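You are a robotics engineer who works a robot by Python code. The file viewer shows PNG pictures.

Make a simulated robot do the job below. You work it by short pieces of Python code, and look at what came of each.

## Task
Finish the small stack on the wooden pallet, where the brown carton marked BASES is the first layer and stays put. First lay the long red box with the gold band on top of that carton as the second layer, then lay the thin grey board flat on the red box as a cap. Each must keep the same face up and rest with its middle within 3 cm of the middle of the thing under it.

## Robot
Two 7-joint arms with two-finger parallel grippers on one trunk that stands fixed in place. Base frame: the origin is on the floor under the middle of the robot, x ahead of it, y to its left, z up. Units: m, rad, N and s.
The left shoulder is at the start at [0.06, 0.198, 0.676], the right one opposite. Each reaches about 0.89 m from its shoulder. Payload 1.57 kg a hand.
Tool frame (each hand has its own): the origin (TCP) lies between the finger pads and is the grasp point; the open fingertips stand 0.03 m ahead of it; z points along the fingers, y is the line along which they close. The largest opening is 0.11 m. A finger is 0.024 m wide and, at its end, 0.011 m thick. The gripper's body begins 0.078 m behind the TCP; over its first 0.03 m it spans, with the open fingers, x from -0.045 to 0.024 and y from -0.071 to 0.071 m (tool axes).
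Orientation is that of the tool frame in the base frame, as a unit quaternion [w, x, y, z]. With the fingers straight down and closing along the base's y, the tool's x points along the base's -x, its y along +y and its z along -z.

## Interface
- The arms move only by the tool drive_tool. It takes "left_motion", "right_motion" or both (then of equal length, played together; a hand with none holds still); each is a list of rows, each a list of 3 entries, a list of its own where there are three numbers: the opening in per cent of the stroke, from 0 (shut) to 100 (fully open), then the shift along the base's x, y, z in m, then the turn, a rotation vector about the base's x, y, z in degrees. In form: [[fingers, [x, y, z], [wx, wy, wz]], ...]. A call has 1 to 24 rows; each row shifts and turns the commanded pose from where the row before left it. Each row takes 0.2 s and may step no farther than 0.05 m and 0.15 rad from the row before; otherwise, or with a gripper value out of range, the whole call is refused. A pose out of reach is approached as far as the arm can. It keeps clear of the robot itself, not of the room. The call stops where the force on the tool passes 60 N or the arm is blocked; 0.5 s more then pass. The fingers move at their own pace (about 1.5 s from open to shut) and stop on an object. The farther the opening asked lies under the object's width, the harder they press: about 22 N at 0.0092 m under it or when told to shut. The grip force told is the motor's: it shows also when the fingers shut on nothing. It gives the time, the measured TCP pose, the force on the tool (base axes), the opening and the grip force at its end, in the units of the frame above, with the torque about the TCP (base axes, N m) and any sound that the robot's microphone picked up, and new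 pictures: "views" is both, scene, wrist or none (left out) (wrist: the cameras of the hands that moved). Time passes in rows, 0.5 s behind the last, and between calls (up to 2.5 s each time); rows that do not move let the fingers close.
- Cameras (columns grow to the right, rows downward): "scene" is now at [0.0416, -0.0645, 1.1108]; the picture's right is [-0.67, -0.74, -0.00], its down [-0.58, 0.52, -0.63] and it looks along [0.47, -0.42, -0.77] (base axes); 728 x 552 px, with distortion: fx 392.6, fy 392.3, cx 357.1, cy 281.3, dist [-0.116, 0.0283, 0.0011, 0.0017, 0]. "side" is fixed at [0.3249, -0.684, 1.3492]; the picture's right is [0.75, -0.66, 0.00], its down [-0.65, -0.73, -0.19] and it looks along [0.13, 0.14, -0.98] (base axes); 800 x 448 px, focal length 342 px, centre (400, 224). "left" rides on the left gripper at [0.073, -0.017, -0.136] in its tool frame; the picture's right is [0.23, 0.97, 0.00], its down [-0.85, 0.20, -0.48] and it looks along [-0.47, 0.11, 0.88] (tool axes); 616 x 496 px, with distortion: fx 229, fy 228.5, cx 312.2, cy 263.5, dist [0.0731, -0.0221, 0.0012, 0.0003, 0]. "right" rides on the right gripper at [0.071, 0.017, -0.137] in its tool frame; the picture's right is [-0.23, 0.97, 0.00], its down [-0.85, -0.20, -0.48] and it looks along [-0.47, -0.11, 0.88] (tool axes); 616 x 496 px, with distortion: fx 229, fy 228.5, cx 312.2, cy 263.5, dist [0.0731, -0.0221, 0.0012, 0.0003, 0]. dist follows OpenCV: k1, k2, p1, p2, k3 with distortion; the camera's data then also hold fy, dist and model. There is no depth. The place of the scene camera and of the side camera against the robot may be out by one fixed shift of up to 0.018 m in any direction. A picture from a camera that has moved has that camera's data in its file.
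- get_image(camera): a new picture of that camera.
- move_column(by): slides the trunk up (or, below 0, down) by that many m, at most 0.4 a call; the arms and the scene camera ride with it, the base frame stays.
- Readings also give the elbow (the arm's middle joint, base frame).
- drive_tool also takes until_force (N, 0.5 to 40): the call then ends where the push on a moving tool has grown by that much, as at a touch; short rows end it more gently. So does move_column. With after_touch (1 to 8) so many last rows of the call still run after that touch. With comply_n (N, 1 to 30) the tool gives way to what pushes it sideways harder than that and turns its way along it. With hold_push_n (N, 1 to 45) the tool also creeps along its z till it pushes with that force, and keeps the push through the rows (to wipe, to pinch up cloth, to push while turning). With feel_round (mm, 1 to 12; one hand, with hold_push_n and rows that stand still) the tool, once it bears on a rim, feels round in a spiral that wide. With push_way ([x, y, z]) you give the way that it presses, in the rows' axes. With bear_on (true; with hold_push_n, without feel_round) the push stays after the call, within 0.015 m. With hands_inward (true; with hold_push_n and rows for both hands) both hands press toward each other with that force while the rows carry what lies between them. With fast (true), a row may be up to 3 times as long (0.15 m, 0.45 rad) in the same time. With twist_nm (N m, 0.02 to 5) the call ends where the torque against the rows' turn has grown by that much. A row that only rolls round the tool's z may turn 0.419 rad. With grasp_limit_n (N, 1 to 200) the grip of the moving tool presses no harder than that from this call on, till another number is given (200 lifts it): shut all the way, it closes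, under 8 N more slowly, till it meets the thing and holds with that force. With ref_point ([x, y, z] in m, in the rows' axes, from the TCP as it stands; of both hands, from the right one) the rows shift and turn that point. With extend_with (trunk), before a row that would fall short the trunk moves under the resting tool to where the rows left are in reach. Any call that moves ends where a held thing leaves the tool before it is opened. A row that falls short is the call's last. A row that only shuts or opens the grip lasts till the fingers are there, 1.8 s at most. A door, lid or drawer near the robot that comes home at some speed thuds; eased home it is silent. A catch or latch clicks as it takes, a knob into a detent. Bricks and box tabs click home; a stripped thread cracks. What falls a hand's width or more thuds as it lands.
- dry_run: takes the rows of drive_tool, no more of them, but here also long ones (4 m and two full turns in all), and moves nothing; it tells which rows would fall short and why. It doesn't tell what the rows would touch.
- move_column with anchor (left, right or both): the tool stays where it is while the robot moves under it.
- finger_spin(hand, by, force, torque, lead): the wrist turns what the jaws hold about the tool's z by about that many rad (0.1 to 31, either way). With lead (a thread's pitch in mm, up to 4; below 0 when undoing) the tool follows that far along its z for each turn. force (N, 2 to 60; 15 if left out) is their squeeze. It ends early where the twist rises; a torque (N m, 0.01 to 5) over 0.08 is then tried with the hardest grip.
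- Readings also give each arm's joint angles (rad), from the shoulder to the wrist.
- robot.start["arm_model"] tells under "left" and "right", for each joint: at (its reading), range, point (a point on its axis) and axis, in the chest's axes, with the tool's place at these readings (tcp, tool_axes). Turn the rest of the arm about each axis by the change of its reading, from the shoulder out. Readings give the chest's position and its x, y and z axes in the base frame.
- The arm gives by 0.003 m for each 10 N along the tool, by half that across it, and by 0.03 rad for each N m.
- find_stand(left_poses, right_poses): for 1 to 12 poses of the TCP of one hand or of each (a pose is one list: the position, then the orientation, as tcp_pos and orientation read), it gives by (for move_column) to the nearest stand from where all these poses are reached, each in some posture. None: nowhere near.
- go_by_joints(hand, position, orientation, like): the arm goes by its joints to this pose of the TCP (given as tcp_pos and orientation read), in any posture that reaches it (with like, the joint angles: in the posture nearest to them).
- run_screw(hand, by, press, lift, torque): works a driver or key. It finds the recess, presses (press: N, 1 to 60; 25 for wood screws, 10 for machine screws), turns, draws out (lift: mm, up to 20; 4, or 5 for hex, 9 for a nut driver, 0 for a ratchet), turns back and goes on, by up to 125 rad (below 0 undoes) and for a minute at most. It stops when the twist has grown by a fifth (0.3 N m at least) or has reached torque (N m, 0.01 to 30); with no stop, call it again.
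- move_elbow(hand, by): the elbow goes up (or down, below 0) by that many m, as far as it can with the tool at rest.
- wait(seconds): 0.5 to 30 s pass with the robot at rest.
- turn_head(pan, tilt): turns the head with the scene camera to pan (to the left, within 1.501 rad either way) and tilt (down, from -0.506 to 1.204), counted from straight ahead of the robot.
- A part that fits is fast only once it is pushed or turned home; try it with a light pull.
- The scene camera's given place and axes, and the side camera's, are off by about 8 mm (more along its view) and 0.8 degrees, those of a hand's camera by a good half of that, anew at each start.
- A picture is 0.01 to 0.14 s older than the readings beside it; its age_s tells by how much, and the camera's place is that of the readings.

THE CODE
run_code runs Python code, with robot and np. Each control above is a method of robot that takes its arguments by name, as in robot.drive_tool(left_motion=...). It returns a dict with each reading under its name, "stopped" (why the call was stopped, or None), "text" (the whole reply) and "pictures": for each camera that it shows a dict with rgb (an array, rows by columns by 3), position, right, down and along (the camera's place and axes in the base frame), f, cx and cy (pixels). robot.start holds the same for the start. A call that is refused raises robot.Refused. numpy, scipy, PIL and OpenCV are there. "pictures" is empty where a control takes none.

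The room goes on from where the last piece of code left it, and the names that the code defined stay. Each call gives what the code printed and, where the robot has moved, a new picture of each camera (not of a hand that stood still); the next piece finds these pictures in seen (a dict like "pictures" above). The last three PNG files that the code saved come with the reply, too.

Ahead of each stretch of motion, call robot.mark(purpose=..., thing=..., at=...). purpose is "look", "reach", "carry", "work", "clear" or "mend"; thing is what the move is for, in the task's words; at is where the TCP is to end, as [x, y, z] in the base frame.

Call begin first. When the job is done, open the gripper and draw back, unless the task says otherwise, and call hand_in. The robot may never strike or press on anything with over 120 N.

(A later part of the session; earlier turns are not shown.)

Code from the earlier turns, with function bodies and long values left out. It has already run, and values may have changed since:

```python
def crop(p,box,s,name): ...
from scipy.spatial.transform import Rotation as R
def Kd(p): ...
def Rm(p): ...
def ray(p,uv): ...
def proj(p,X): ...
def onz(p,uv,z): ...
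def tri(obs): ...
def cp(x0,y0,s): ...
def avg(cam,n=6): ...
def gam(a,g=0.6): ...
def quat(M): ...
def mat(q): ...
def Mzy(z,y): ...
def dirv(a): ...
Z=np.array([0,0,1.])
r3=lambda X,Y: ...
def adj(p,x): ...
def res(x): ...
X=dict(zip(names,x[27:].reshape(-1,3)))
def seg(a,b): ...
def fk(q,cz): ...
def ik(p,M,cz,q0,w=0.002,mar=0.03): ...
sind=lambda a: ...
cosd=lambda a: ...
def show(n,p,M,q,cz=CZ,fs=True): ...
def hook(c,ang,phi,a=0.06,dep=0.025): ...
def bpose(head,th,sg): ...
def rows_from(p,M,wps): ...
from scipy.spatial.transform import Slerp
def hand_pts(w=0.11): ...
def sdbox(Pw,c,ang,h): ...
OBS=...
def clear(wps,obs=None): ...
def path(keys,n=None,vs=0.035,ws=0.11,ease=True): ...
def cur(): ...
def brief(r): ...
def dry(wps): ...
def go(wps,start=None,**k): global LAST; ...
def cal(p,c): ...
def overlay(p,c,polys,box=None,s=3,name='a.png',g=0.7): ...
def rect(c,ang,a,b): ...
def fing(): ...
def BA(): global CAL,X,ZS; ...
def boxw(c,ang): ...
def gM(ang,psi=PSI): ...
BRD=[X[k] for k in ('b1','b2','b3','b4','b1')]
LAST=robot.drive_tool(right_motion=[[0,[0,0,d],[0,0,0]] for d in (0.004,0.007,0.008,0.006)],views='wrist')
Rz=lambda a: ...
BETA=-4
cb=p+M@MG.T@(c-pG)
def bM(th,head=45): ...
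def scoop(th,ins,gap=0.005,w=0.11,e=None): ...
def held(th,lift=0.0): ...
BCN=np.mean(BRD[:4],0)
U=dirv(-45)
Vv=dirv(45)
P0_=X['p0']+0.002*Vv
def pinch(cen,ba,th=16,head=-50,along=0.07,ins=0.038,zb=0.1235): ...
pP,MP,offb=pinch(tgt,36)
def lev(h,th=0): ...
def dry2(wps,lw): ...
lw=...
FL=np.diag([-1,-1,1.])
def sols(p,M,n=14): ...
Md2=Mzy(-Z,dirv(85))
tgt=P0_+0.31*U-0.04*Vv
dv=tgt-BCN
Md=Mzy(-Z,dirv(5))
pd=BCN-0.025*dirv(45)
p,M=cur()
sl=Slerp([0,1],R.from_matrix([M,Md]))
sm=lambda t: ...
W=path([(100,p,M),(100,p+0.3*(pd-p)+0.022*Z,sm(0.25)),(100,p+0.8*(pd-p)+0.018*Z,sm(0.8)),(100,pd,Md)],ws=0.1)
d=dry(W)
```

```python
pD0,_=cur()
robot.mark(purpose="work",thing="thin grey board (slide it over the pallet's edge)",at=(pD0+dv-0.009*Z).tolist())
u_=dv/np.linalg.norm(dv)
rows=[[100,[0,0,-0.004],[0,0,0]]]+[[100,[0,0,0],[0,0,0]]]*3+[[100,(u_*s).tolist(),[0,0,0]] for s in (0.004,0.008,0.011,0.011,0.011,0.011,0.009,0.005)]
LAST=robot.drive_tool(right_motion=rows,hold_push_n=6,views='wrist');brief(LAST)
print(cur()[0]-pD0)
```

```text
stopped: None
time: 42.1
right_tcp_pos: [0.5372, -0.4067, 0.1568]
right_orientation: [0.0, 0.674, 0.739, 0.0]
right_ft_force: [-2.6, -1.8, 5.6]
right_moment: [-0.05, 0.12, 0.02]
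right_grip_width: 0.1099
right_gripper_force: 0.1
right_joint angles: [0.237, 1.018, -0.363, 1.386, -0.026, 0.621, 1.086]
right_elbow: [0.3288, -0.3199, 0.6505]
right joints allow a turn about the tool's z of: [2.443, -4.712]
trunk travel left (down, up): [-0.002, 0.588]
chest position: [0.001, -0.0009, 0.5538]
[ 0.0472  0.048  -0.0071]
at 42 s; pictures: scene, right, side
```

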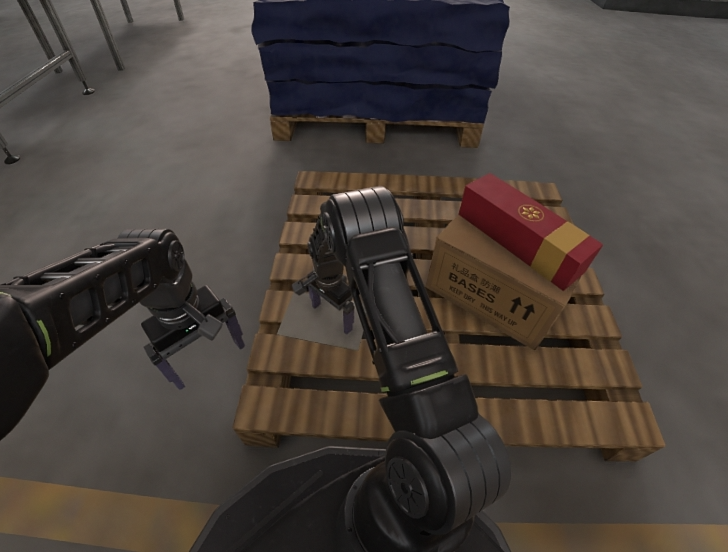

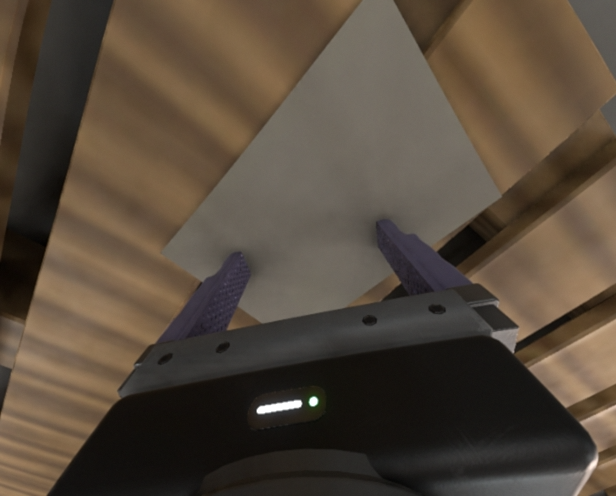

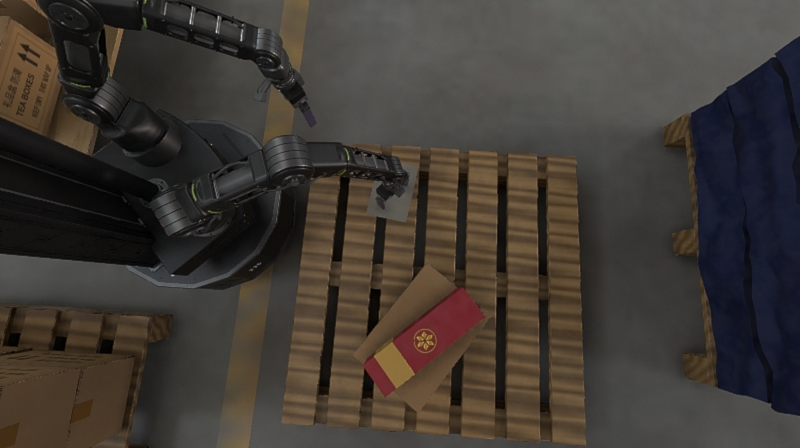

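```python
rem=pD0+dv-cur()[0];rem[2]=0
v=np.array([.4,.8]+[1]*9+[.8,.4]);v/=v.sum()
LAST=robot.drive_tool(right_motion=[[100,(rem*s).tolist(),[0,0,0]] for s in v],hold_push_n=6,views='wrist');brief(LAST)
mv=cur()[0]-pD0;mv[2]=0;print(mv,dv)
A10={c_:avg(c_,3) for c_ in ['scene','right','left']}
EDGE=[[P0_,P0_+0.6*U]]
PL=[[b+mv for b in BRD]]+EDGE
overlay(A10['right'],'right',PL+fing(),None,2,'a.png')
overlay(A10['scene'],'scene',PL+fing(),(200,250,360,390),6,'b.png')
```

```text
stopped: None
time: 45.1
right_tcp_pos: [0.6338, -0.3106, 0.1569]
right_orientation: [0.001, 0.674, 0.738, -0.001]
right_ft_force: [-1.7, -2.4, 7.4]
right_moment: [-0.02, 0.18, 0.07]
right_grip_width: 0.1099
right_gripper_force: 0.1
right_joint angles: [0.089, 1.272, -0.365, 0.967, 0.002, 0.85, 1.288]
right_elbow: [0.3603, -0.2565, 0.5955]
right joints allow a turn about the tool's z of: [1.92, -4.712]
trunk travel left (down, up): [-0.002, 0.588]
chest position: [0.001, -0.0008, 0.5539]
[0.1438 0.1441 0.    ] [0.1442 0.1453 0.    ]
at 45 s; pictures: scene, right, side, a.png, b.png
```

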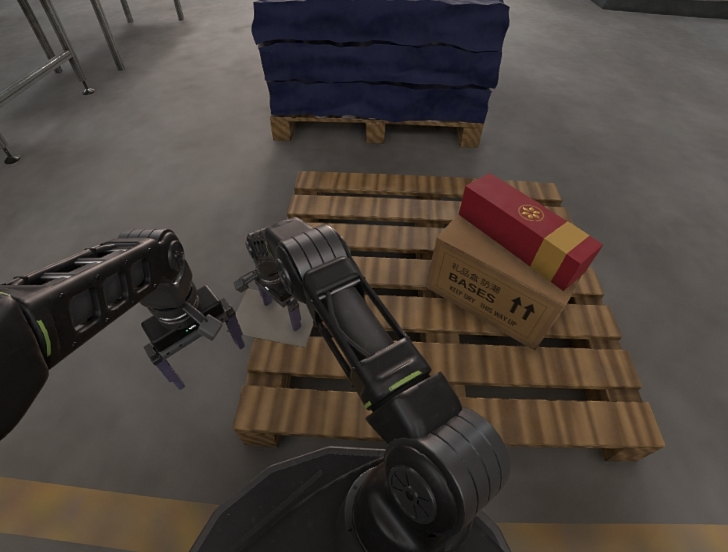

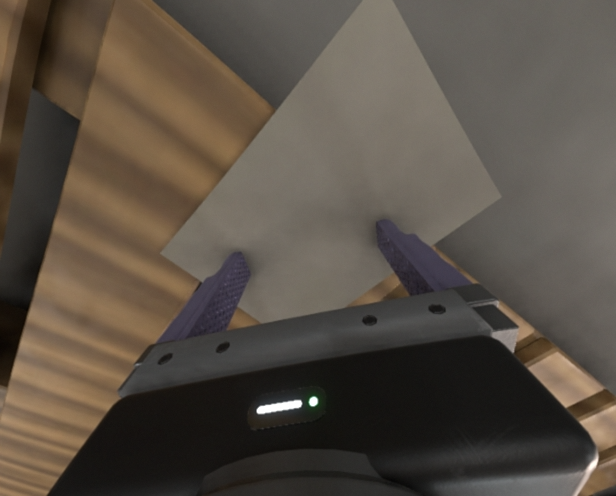

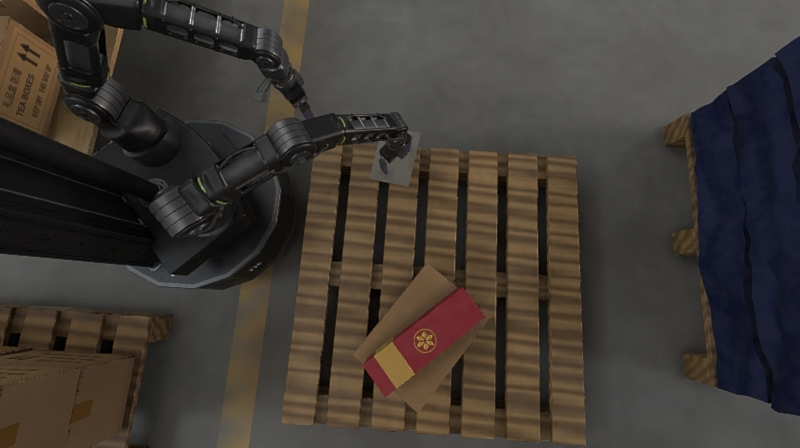

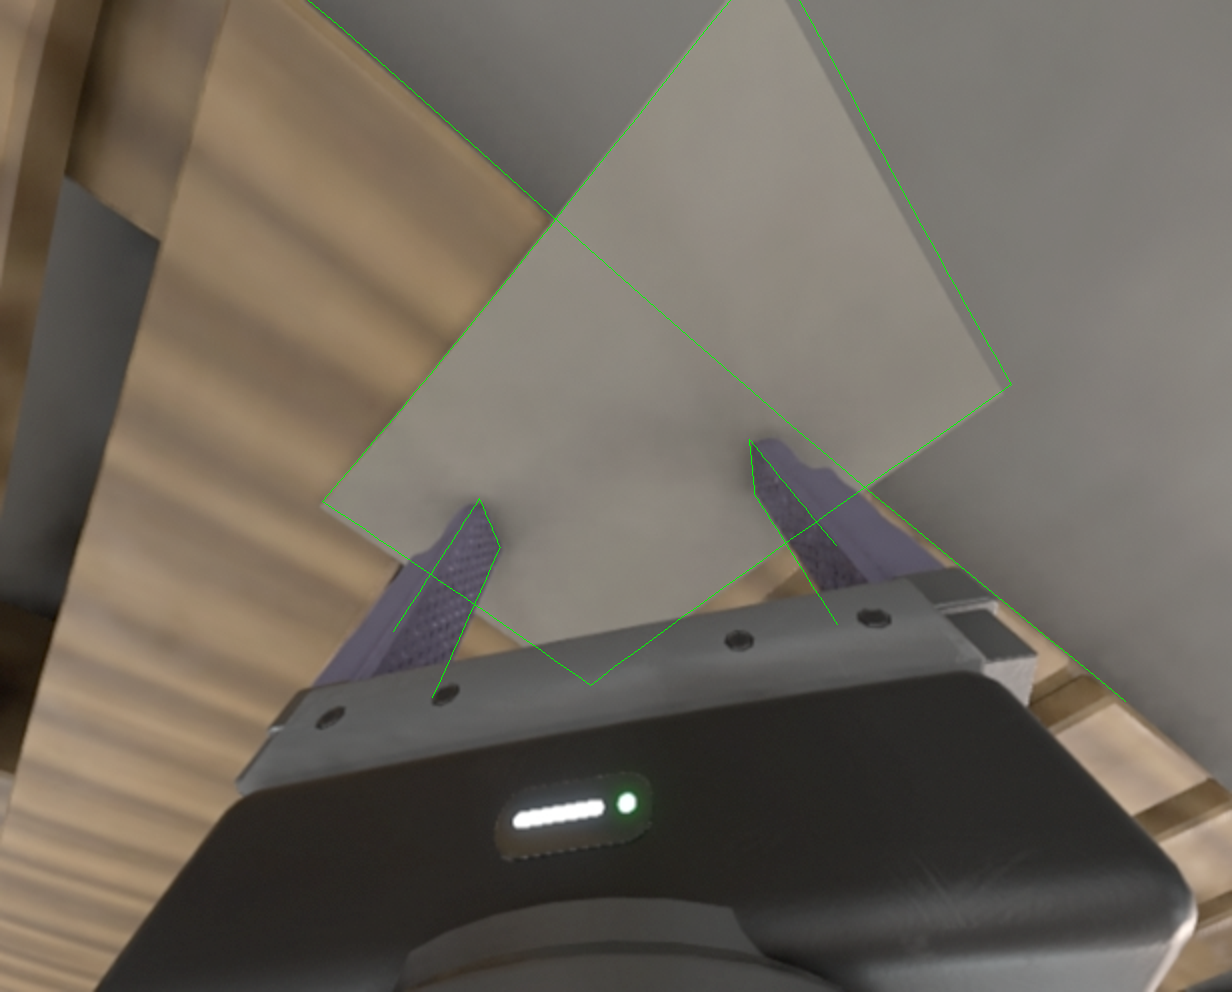

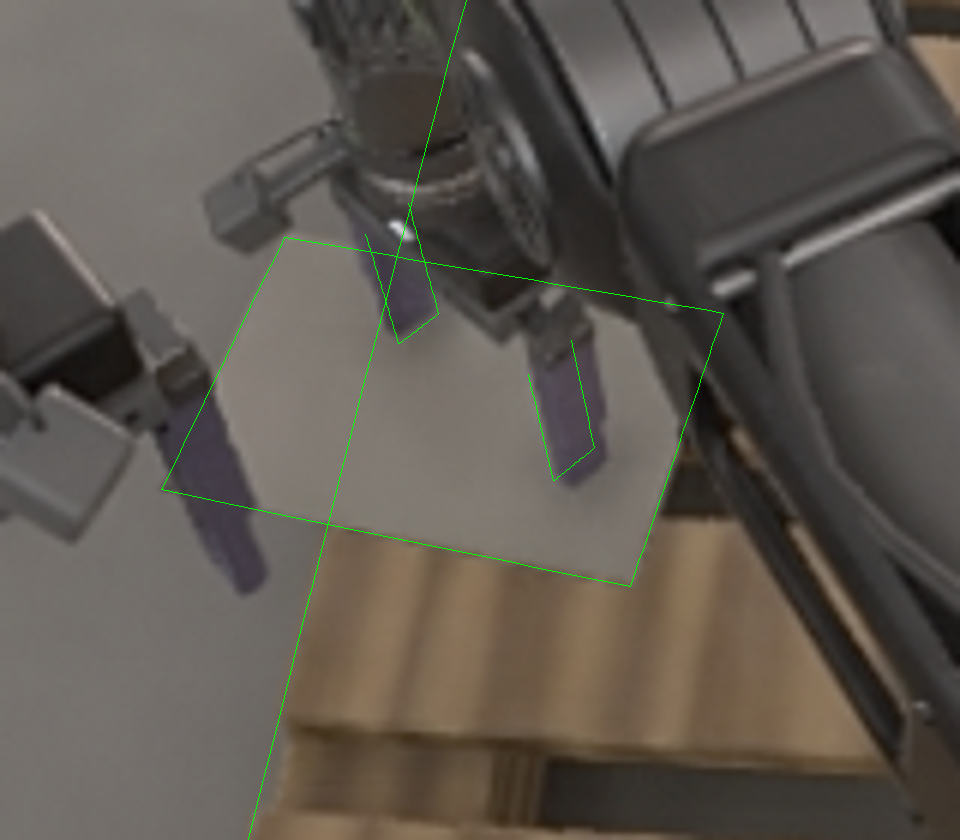

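```python
cen=BCN+mv-0.003*Vv
OBS['board']=(np.r_[cen[:2],0.124],36,np.array([0.11,0.075,0.0015]))
pc_=P0_+0.5*U-0.5*Vv;OBS['pallet']=(np.r_[pc_[:2],0.061],45,np.array([0.5,0.5,0.0615]))
pP,MP,offb=pinch(cen,36,th=17,head=-50,along=0.076,ins=0.042,zb=0.1255)
pre=pP-0.06*MP[:,2]
p,M=cur()
def tilt(h,th): return Mzy(dirv(h)*cosd(th)-Z*sind(th),dirv(h)*sind(th)+Z*cosd(th))
keys=[(100,p,M),(100,p+0.025*Z,tilt(4,88)),(100,np.array([0.66,-0.295,0.225]),tilt(-3,58)),(100,np.array([0.675,-0.255,0.245]),tilt(-12,30)),(100,np.array([0.65,-0.19,0.225]),tilt(-33,20)),(100,pre,MP)]
W=path(keys,ws=0.115,vs=0.02);n=len(W)
lv=np.zeros(n);lv[:11]=[.3,.7,1,1,1,1,1,1,1,.7,.3];lv/=lv.sum();LW=np.outer(lv,[-0.04,0.30,0.08])
print(n,pre,pP,clear(W),'\n',clear([(100,pP,MP)]))
print(dry2(W+[(100,pP,MP)],np.vstack([LW,np.zeros(3)])))
q=np.array(LAST['right_joint angles'])
for w in W:
    q,e=ik(w[1],w[2],0.5535,q);J=fk(q,0.5535)[2];print(q.round(2),round(e,4),J[3].round(2),J[5].round(2))
Mc=lev(-45);pc=cb+0.003*Z-Mc@offb
seq=W[1::2]+[(100,pre,MP),(100,pP,MP),(0,pP+0.1*Z,MP),(0,np.array([0.58,-0.4,0.42]),lev(-50,5)),(0,np.array([0.42,-0.62,0.46]),lev(-47)),(0,pc+0.03*Z,Mc),(0,pc,Mc),(30,pc-0.06*Mc[:,2],Mc)]
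lw=np.zeros((len(seq),3));lw[:5]=LW.sum(0)/5
print(dry2(seq,lw))
```

```text
19 [ 0.6375 -0.1605  0.1834] [ 0.6744 -0.2045  0.1659] {'pallet/finger': (0.012, 0), 'pallet/body': (0.018, 18), 'board/finger': (0.009, 0)} 
 {'pallet/finger': (0.029, 0), 'pallet/motor': (0.052, 0), 'pallet/body': (0.006, 0), 'board/finger': (0.009, 0)}
every row is in reach
[ 0.08  1.25 -0.37  0.98  0.    0.85  1.29] 0.0 [ 0.36 -0.26  0.6 ] [ 0.63 -0.31  0.41]
[ 0.07  1.2  -0.37  1.05  0.01  0.82  1.3 ] 0.0 [ 0.36 -0.26  0.62] [ 0.63 -0.31  0.42]
[ 0.05  1.13 -0.37  1.15  0.01  0.73  1.31] 0.0 [ 0.35 -0.26  0.64] [ 0.61 -0.31  0.43]
[ 0.03  1.06 -0.37  1.28  0.02  0.58  1.31] 0.0 [ 0.34 -0.26  0.66] [ 0.6  -0.31  0.44]
[ 0.02  0.99 -0.35  1.42  0.04  0.39  1.32] 0.0 [ 0.34 -0.26  0.68] [ 0.57 -0.3   0.44]
[ 0.02  0.95 -0.33  1.53  0.05  0.18  1.32] 0.0 [ 0.33 -0.27  0.69] [ 0.55 -0.3   0.44]
[ 0.03  0.92 -0.31  1.62  0.06 -0.    1.33] 0.0 [ 0.33 -0.27  0.7 ] [ 0.53 -0.29  0.43]
[ 0.03  0.91 -0.29  1.7   0.06 -0.19  1.34] 0.0 [ 0.32 -0.27  0.7 ] [ 0.51 -0.28  0.42]
[ 0.02  0.92 -0.28  1.77  0.08 -0.38  1.36] 0.0 [ 0.33 -0.27  0.7 ] [ 0.5  -0.26  0.41]
[-0.    0.95 -0.28  1.81  0.12 -0.57  1.36] 0.0 [ 0.33 -0.26  0.69] [ 0.48 -0.25  0.39]
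[-0.03  1.   -0.27  1.83  0.18 -0.73  1.37] 0.0 [ 0.34 -0.25  0.68] [ 0.47 -0.22  0.37]
[-0.07  1.05 -0.26  1.83  0.28 -0.85  1.36] 0.0 [ 0.34 -0.23  0.67] [ 0.47 -0.2   0.36]
[-0.12  1.11 -0.24  1.82  0.44 -0.97  1.33] 0.0 [ 0.35 -0.21  0.66] [ 0.46 -0.16  0.35]
[-0.17  1.2  -0.19  1.78  0.63 -1.09  1.28] 0.0 [ 0.36 -0.18  0.64] [ 0.46 -0.12  0.33]
[-0.21  1.28 -0.14  1.7   0.81 -1.2   1.24] 0.0 [ 0.36 -0.16  0.62] [ 0.46 -0.08  0.31]
[-0.23  1.36 -0.09  1.59  0.94 -1.27  1.2 ] 0.0 [ 0.36 -0.15  0.6 ] [ 0.46 -0.04  0.3 ]
[-0.23  1.47 -0.05  1.45  1.06 -1.35  1.15] 0.0 [ 0.36 -0.13  0.57] [ 0.47 -0.01  0.28]
[-0.25  1.56 -0.04  1.31  1.16 -1.38  1.12] 0.0 [ 0.36 -0.12  0.55] [0.48 0.01 0.26]
[-0.28  1.6  -0.06  1.24  1.23 -1.38  1.11] 0.0 [ 0.36 -0.11  0.54] [0.49 0.02 0.25]
every row is in reach
at 45 s; pictures: scene, side
```

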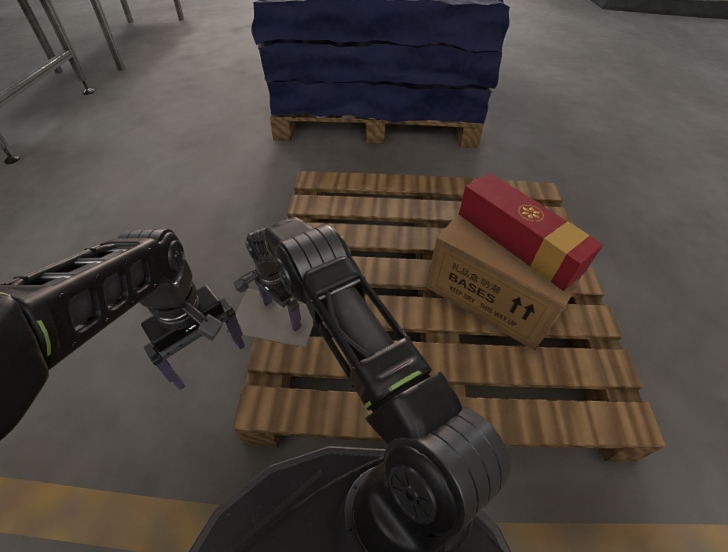

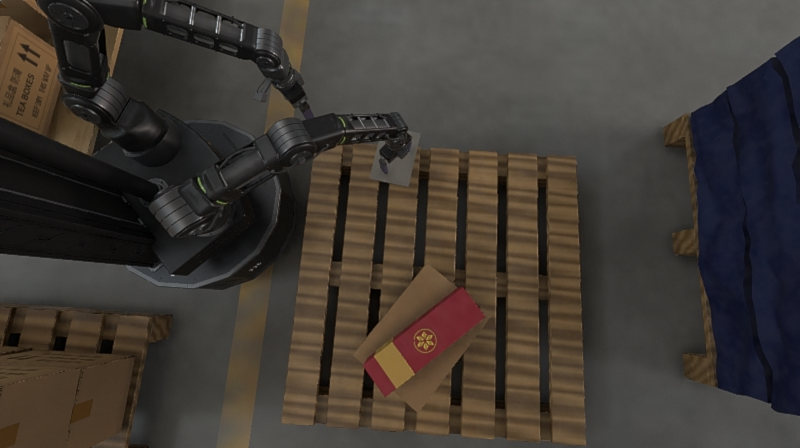

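```python
cl=[clear([w],{'b':OBS['board']}).get('b/finger',(9,))[0] for w in W];print(cl)
assert min(cl[1:])>0.013
robot.mark(purpose="reach",thing="thin grey board",at=pP.tolist())
go(W,left_motion=[[100,d.tolist(),[0,0,0]] for d in LW])
print(LAST['left_tcp_pos'],LAST['left_elbow'])
A11={c_:avg(c_,3) for c_ in ['scene','right','side']}
PL=[rect(np.r_[cen[:2],0.125],36,0.11,0.075)]+EDGE
overlay(A11['right'],'right',PL+fing(),None,2,'a.png')
overlay(A11['side'],'side',PL+fing(),(310,70,450,200),7,'b.png')
```

```text
[0.009, 0.022, 0.031, 0.035, 0.037, 0.038, 0.039, 0.041, 0.043, 0.046, 0.047, 0.047, 0.043, 0.037, 0.03, 0.022, 0.019, 0.023, 0.026]
stopped: None
time: 50.0
right_tcp_pos: [0.6377, -0.1594, 0.1834]
right_orientation: [0.559, 0.756, 0.268, 0.212]
right_ft_force: [0.1, 0.5, -0.1]
right_moment: [0.0, -0.01, 0.01]
right_grip_width: 0.1099
right_gripper_force: 0.0
right_joint angles: [-0.386, 1.627, -0.202, 1.236, 1.361, -1.292, 1.148]
right_elbow: [0.3455, -0.0803, 0.5448]
left joints allow a turn about the tool's z of: [3.142, -2.618]
right joints allow a turn about the tool's z of: [1.745, -4.014]
trunk travel left (down, up): [-0.002, 0.588]
chest position: [0.0004, -0.0005, 0.5566]
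off by [0.0002 0.0011 0.    ] [-0.22 -0.29  0.26]
[0.4147, 0.2258, 0.5007] [0.1022, 0.2943, 0.8477]
at 50 s; pictures: scene, right, left, side, a.png, b.png
```

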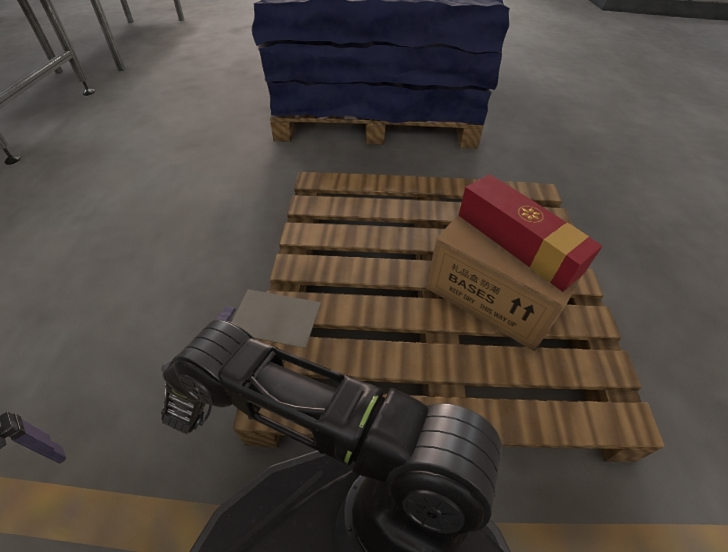

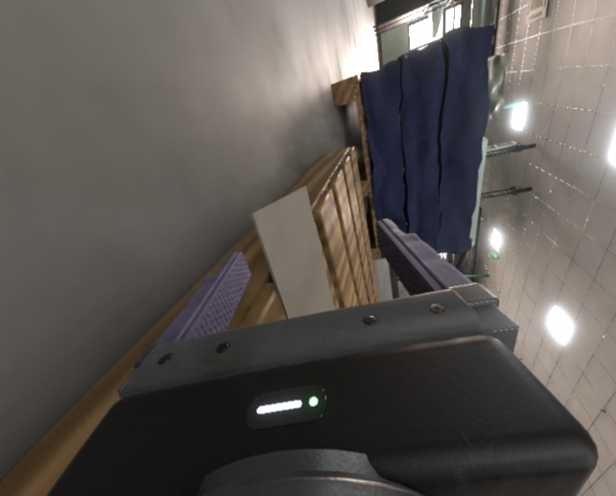

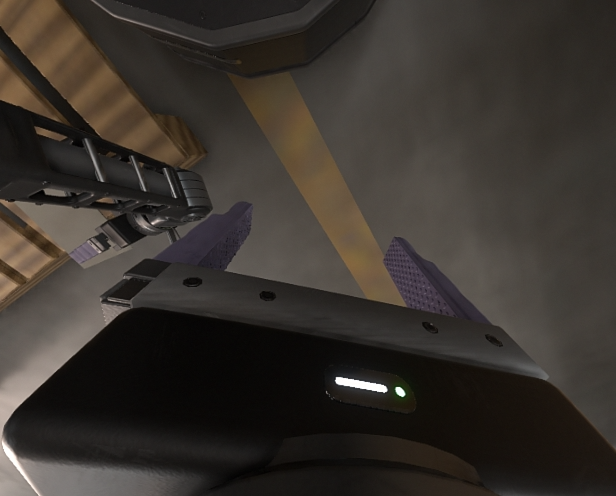

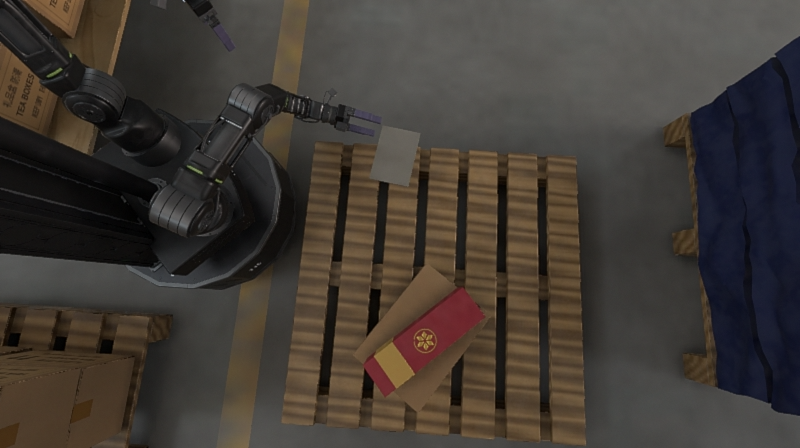

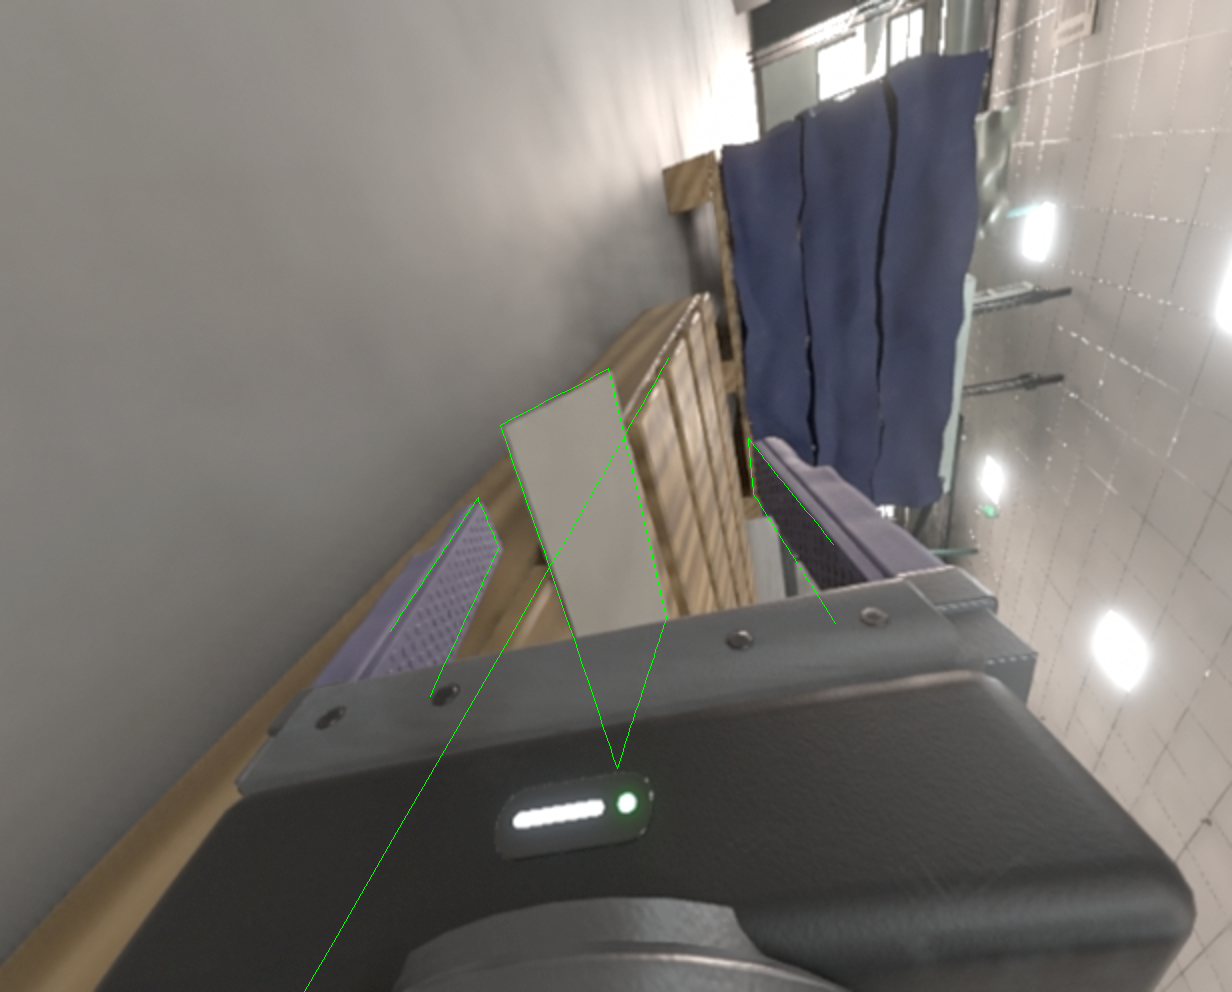

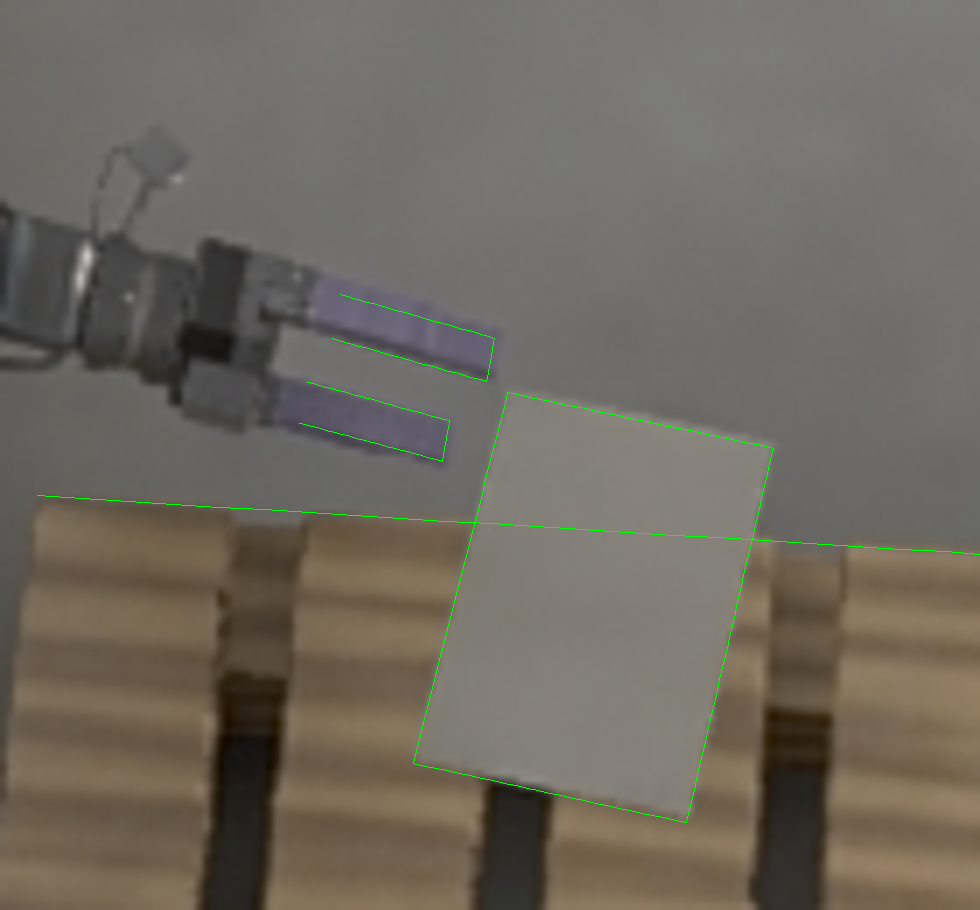

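```python
p,M=cur()
W=path([(100,p,M),(100,pP,MP)],n=7)
d=dry(W);assert 'every row' in d,d
go(W)
A12={c_:avg(c_,2) for c_ in ['right','side']}
overlay(A12['right'],'right',PL+fing(),(130,130,450,380),3,'a.png')
overlay(A12['side'],'side',PL+fing(),(310,70,450,200),6,'b.png')
```

```text
stopped: None
time: 51.9
right_tcp_pos: [0.674, -0.2039, 0.1635]
right_orientation: [0.556, 0.758, 0.268, 0.209]
right_ft_force: [0.7, 0.2, -0.8]
right_moment: [-0.01, 0.01, -0.03]
right_grip_width: 0.1099
right_gripper_force: 0.1
right_joint angles: [-0.318, 1.689, -0.305, 1.084, 1.379, -1.162, 1.089]
right_elbow: [0.3492, -0.0954, 0.5185]
right joints allow a turn about the tool's z of: [1.92, -4.014]
trunk travel left (down, up): [-0.002, 0.588]
chest position: [0.0015, 0.0005, 0.5531]
off by [-0.0004  0.0006 -0.0024] [0.07 0.11 0.08]
at 52 s; pictures: scene, right, side, a.png, b.png
```

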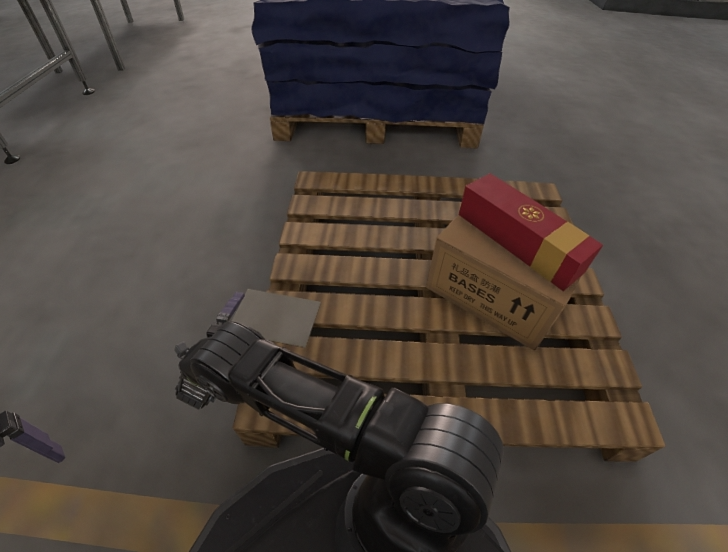

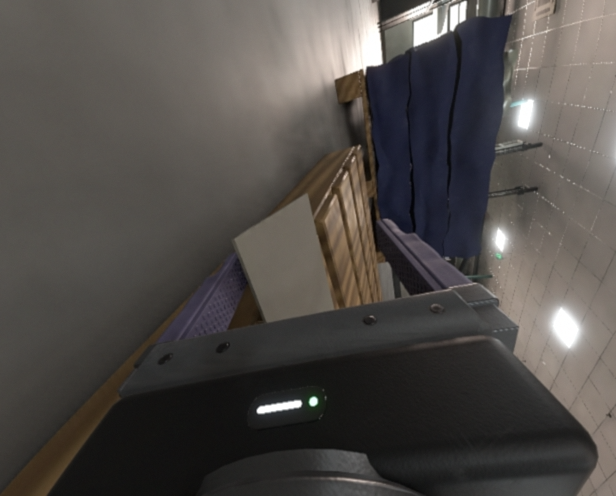

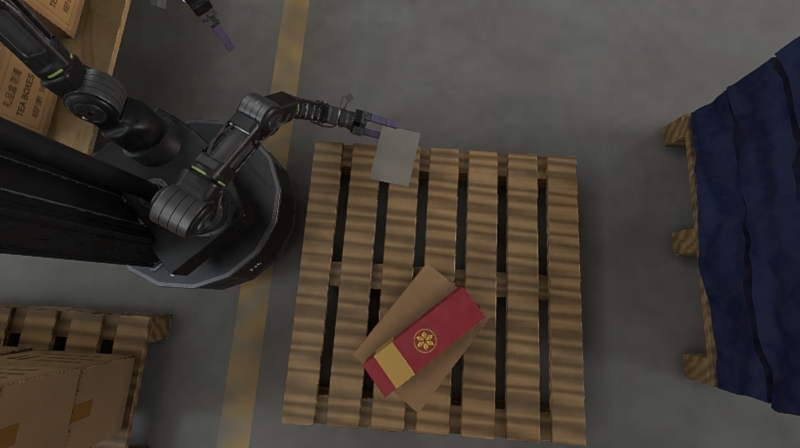

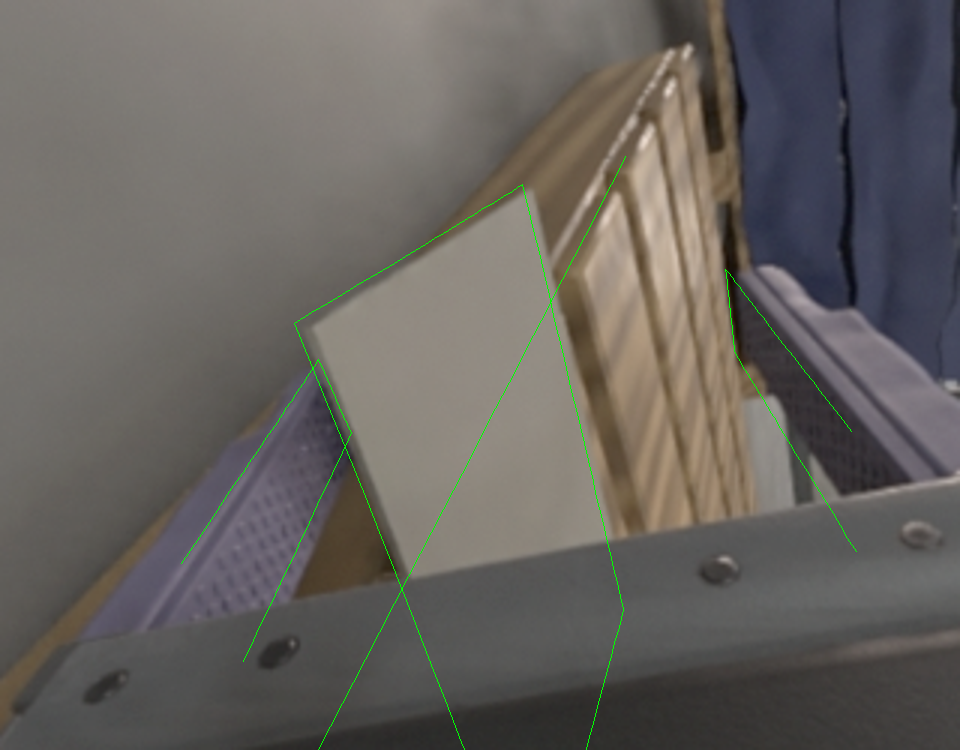

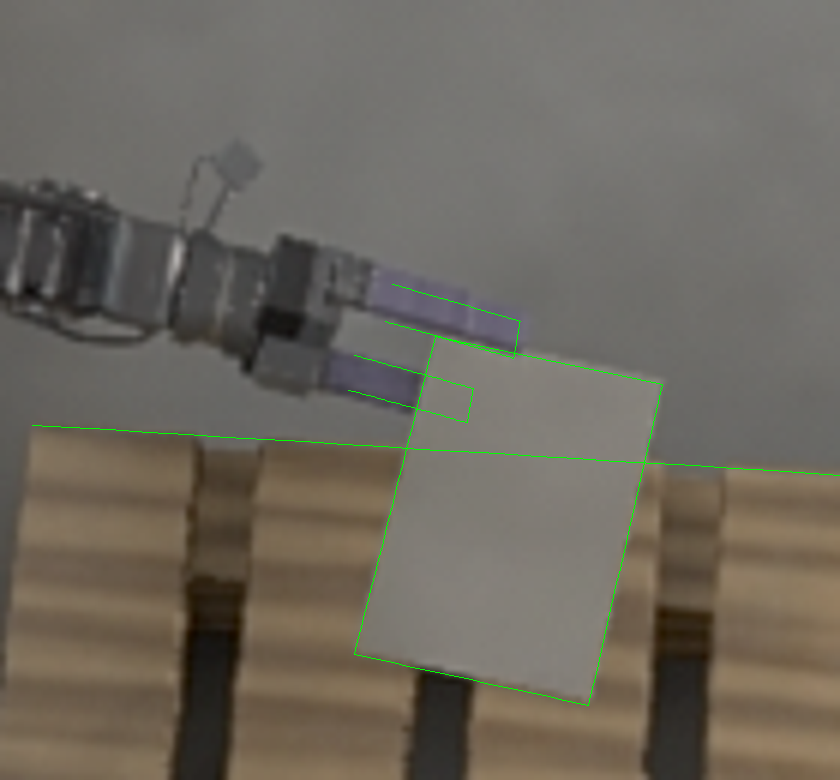

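```python
rows=[[g,[0,0,0.001 if i<6 else 0],[0,0,0]] for i,g in enumerate([88,76,64,52,40,28,16,0])]
LAST=robot.drive_tool(right_motion=rows);brief(LAST)
A13={c_:avg(c_,3) for c_ in ['right','side','scene']}
def heldrect(o=None,yaw=0):
    p,M=cur();o=offb if o is None else o
    ax=MP.T@dirv(36);ay=np.cross([0,1,0],ax);Ry=R.from_euler('y',yaw,degrees=True).as_matrix();ax=Ry@ax;ay=Ry@ay
    return [p+M@(o+i*0.11*ax+j*0.075*ay) for i,j in [(1,1),(1,-1),(-1,-1),(-1,1),(1,1)]]
overlay(A13['right'],'right',[heldrect()],(130,130,450,380),3,'a.png')
overlay(A13['side'],'side',[heldrect()]+fing(),(310,70,450,200),6,'b.png')
```

```text
stopped: None
time: 54.1
right_tcp_pos: [0.675, -0.2034, 0.1695]
right_orientation: [0.554, 0.759, 0.268, 0.21]
right_ft_force: [0.4, -0.1, 0.1]
right_mean force: [-0.03, 0.06, -0.03]
right_moment: [0.07, 0.01, 0.02]
right_grip_width: 0.0015
right_gripper_force: 22.4
right_joint angles: [-0.323, 1.667, -0.304, 1.107, 1.377, -1.159, 1.091]
right_elbow: [0.3542, -0.0972, 0.5234]
right joints allow a turn about the tool's z of: [1.92, -4.014]
trunk travel left (down, up): [-0.002, 0.588]
chest position: [0.0015, 0.0005, 0.5531]
at 54 s; pictures: scene, right, side, a.png, b.png
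```

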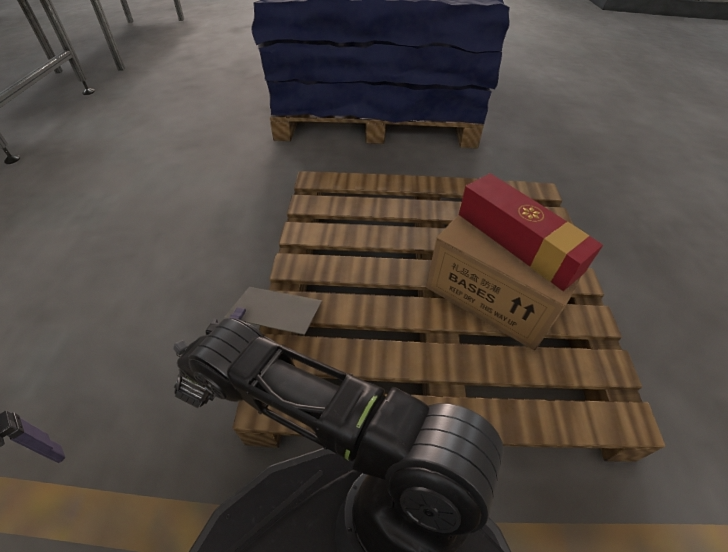

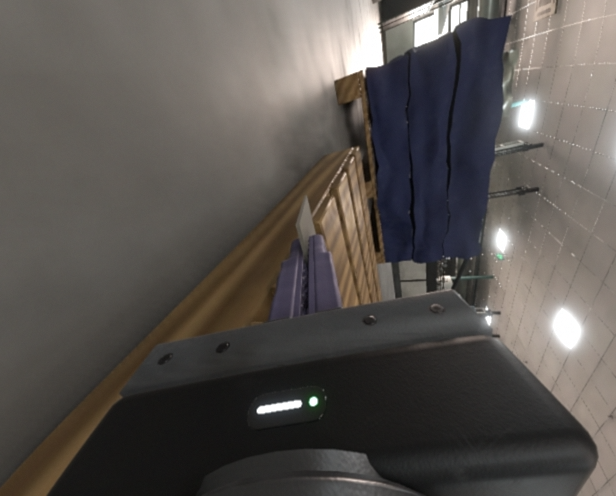

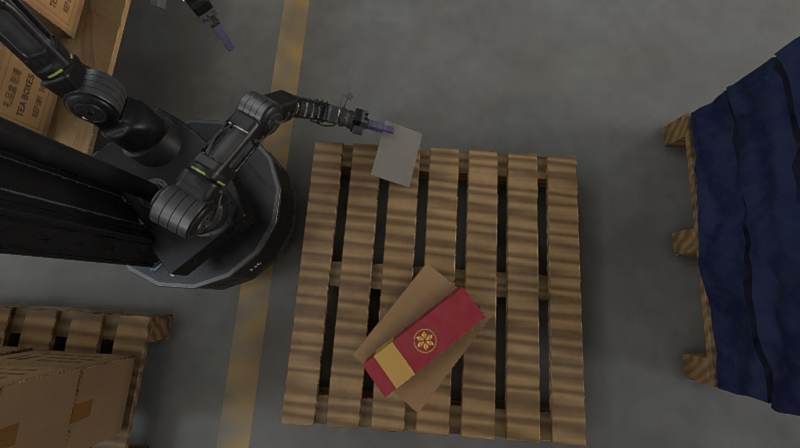

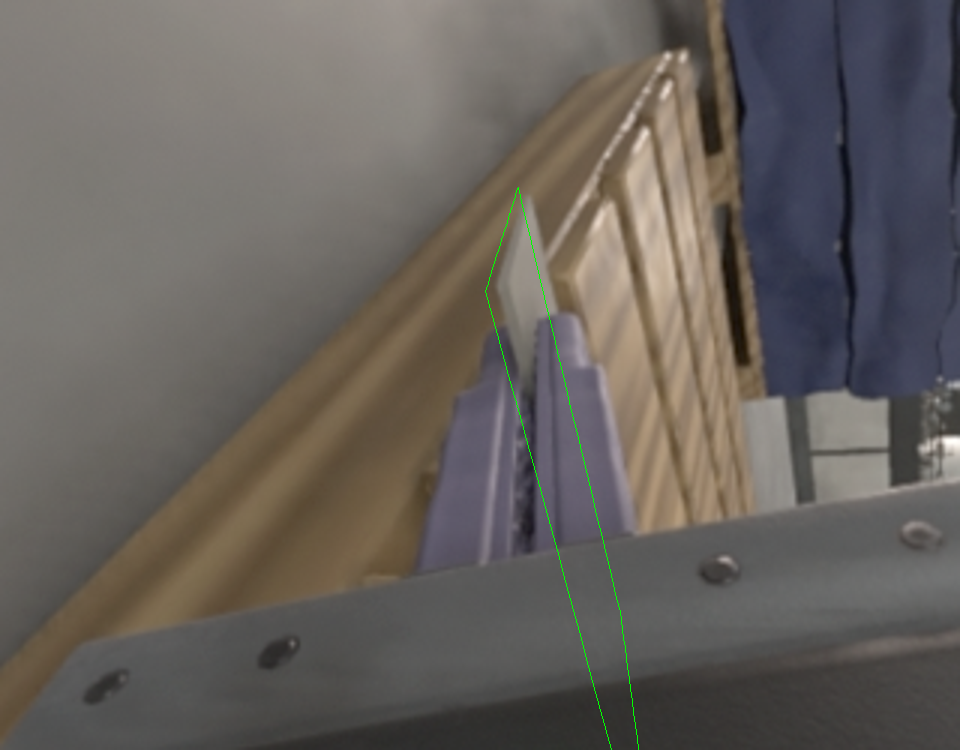

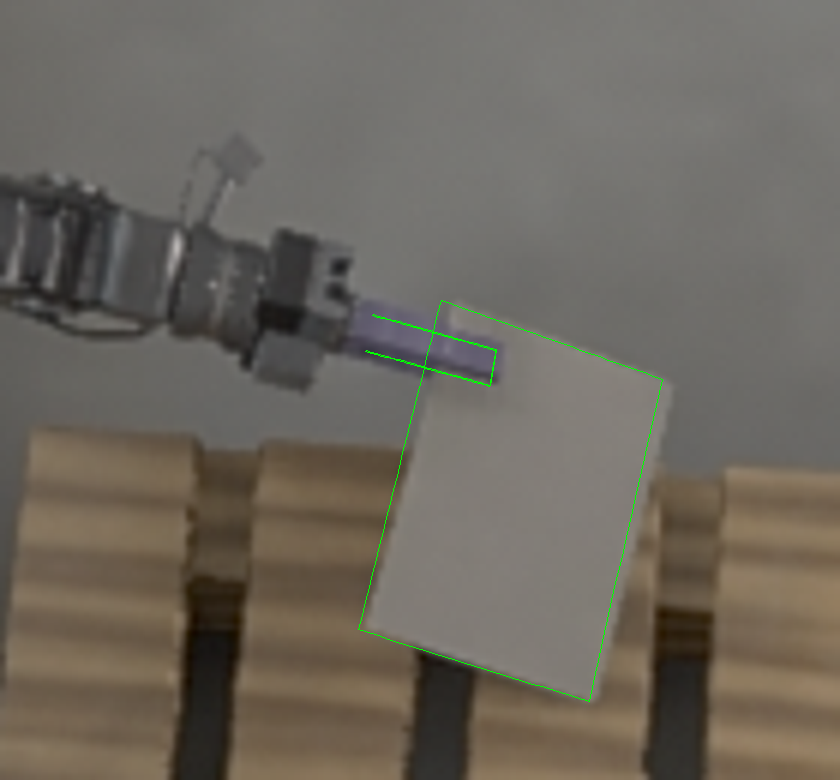

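```python
def inhand(pic,cam,uvs,y=0.0015):
    p,M=cur();q=cal(pic,cam);out=[]
    for uv in uvs:
        o,v=ray(q,uv);t=(y-(o-p)@M[:,1])/(v@M[:,1]);out.append(M.T@(o+t*v-p))
    return np.array(out)
s13=cp(310,70,6)
Hc=inhand(A13['side'],'side',[s13(*v) for v in [(452,299),(673,384),(594,704),(366,631)]]);print(Hc,Hc.mean(0),offb)
ob=Hc.mean(0);ob[1]=0
cbx=np.array([0.2953,-0.8248,0.4175])
HC=-46
Mc=lev(HC);pc=cbx+0.0015*Z-Mc@ob
p,M=cur()
W=path([(0,p,M),(0,p+np.array([-0.003,-0.008,0.06]),Slerp([0,1],R.from_matrix([M,Mc]))(0.15).as_matrix()),(0,np.array([0.63,-0.34,0.39]),lev(-48,6)),(0,np.array([0.50,-0.56,0.47]),lev(-46,1)),(0,np.array([0.38,-0.675,0.47]),Mc),(0,pc+0.028*Z,Mc)],vs=0.038)
bpts=np.array([Hc[0]+a*(Hc[1]-Hc[0])+b*(Hc[3]-Hc[0]) for a in np.linspace(0,1,8) for b in np.linspace(0,1,10)]);bpts[:,1]=-0.0015
print(pc,len(W),[round(float(min(sdbox(bpts@M_.T+p_,*OBS[k]).min() for k in ('box','carton','pallet'))),3) for _,p_,M_ in W])
OBS.pop('board',None)
print(clear(W+[(0,pc,Mc),(30,pc,Mc)]));print(dry(W));print(dry(W[1::2]+[W[-1],(0,pc,Mc),(30,pc+0.06*dirv(110),Mc)]))
print(max(np.linalg.norm(r[1]) for r in rows_from(p,M,W)))
```

```text
[[ 0.036   0.0015 -0.0034]
 [ 0.0222  0.0015  0.1471]
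 [-0.1968  0.0015  0.1283]
 [-0.1857  0.0015 -0.0201]] [-0.0811  0.0015  0.063 ] [-0.0808 -0.      0.0578]
[ 0.3099 -0.7232  0.419 ] 23 [0.017, 0.048, 0.086, 0.124, 0.161, 0.195, 0.196, 0.176, 0.159, 0.145, 0.135, 0.114, 0.082, 0.057, 0.049, 0.05, 0.051, 0.051, 0.052, 0.051, 0.043, 0.034, 0.029]
{'carton/body': (0.031, 23), 'box/finger': (0.025, 24), 'pallet/finger': (0.049, 0), 'pallet/body': (0.015, 0)}
every row is in reach
every row is in reach
0.04078365152881173
at 54 s; pictures: scene, side
```

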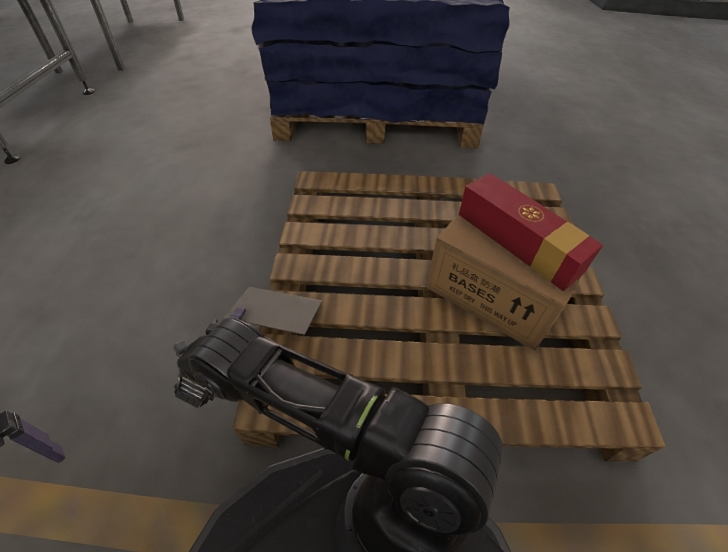

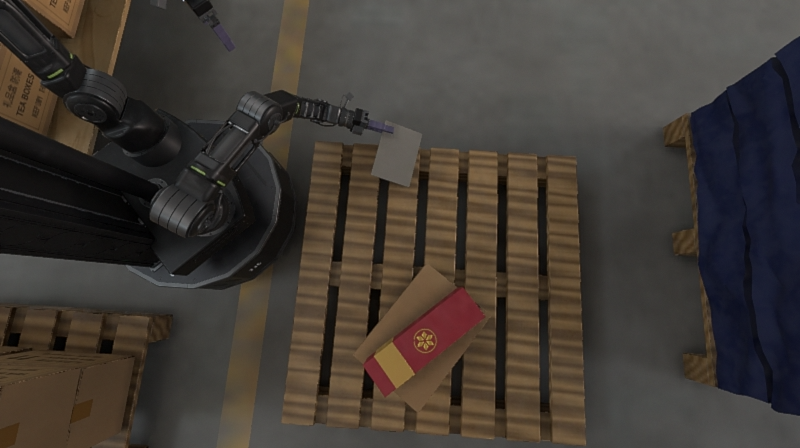

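```python
robot.mark(purpose="carry",thing="thin grey board",at=pc.tolist())
go(W)
A14={c_:avg(c_,3) for c_ in ['right','side','scene']}
def hr():
    p,M=cur();return [p+M@h for h in list(Hc)+[Hc[0]]]
PL=[hr(),rect(cbx,BETA,0.165,0.0478)]
overlay(A14['right'],'right',PL,(130,130,450,380),3,'a.png')
overlay(A14['side'],'side',PL,(335,250,515,430),6,'b.png')
overlay(A14['scene'],'scene',PL,(420,150,640,320),5,'c.png')
```

```text
stopped: None
time: 59.7
right_tcp_pos: [0.31, -0.7252, 0.4469]
right_orientation: [0.657, 0.656, 0.264, 0.263]
right_ft_force: [0.3, -0.5, -0.4]
right_moment: [0.06, -0.01, 0.02]
right_grip_width: 0.0017
right_gripper_force: 22.4
right_joint angles: [0.794, 0.463, -0.621, 2.131, -0.48, -1.41, 1.854]
right_elbow: [0.1594, -0.4139, 0.7546]
right joints allow a turn about the tool's z of: [1.222, -4.887]
trunk travel left (down, up): [-0.002, 0.588]
chest position: [0.0001, -0.0009, 0.5532]
off by [ 0.0001 -0.002  -0.0001] [-0.11  0.04 -0.26]
at 60 s; pictures: scene, right, side, a.png, b.png, c.png
```

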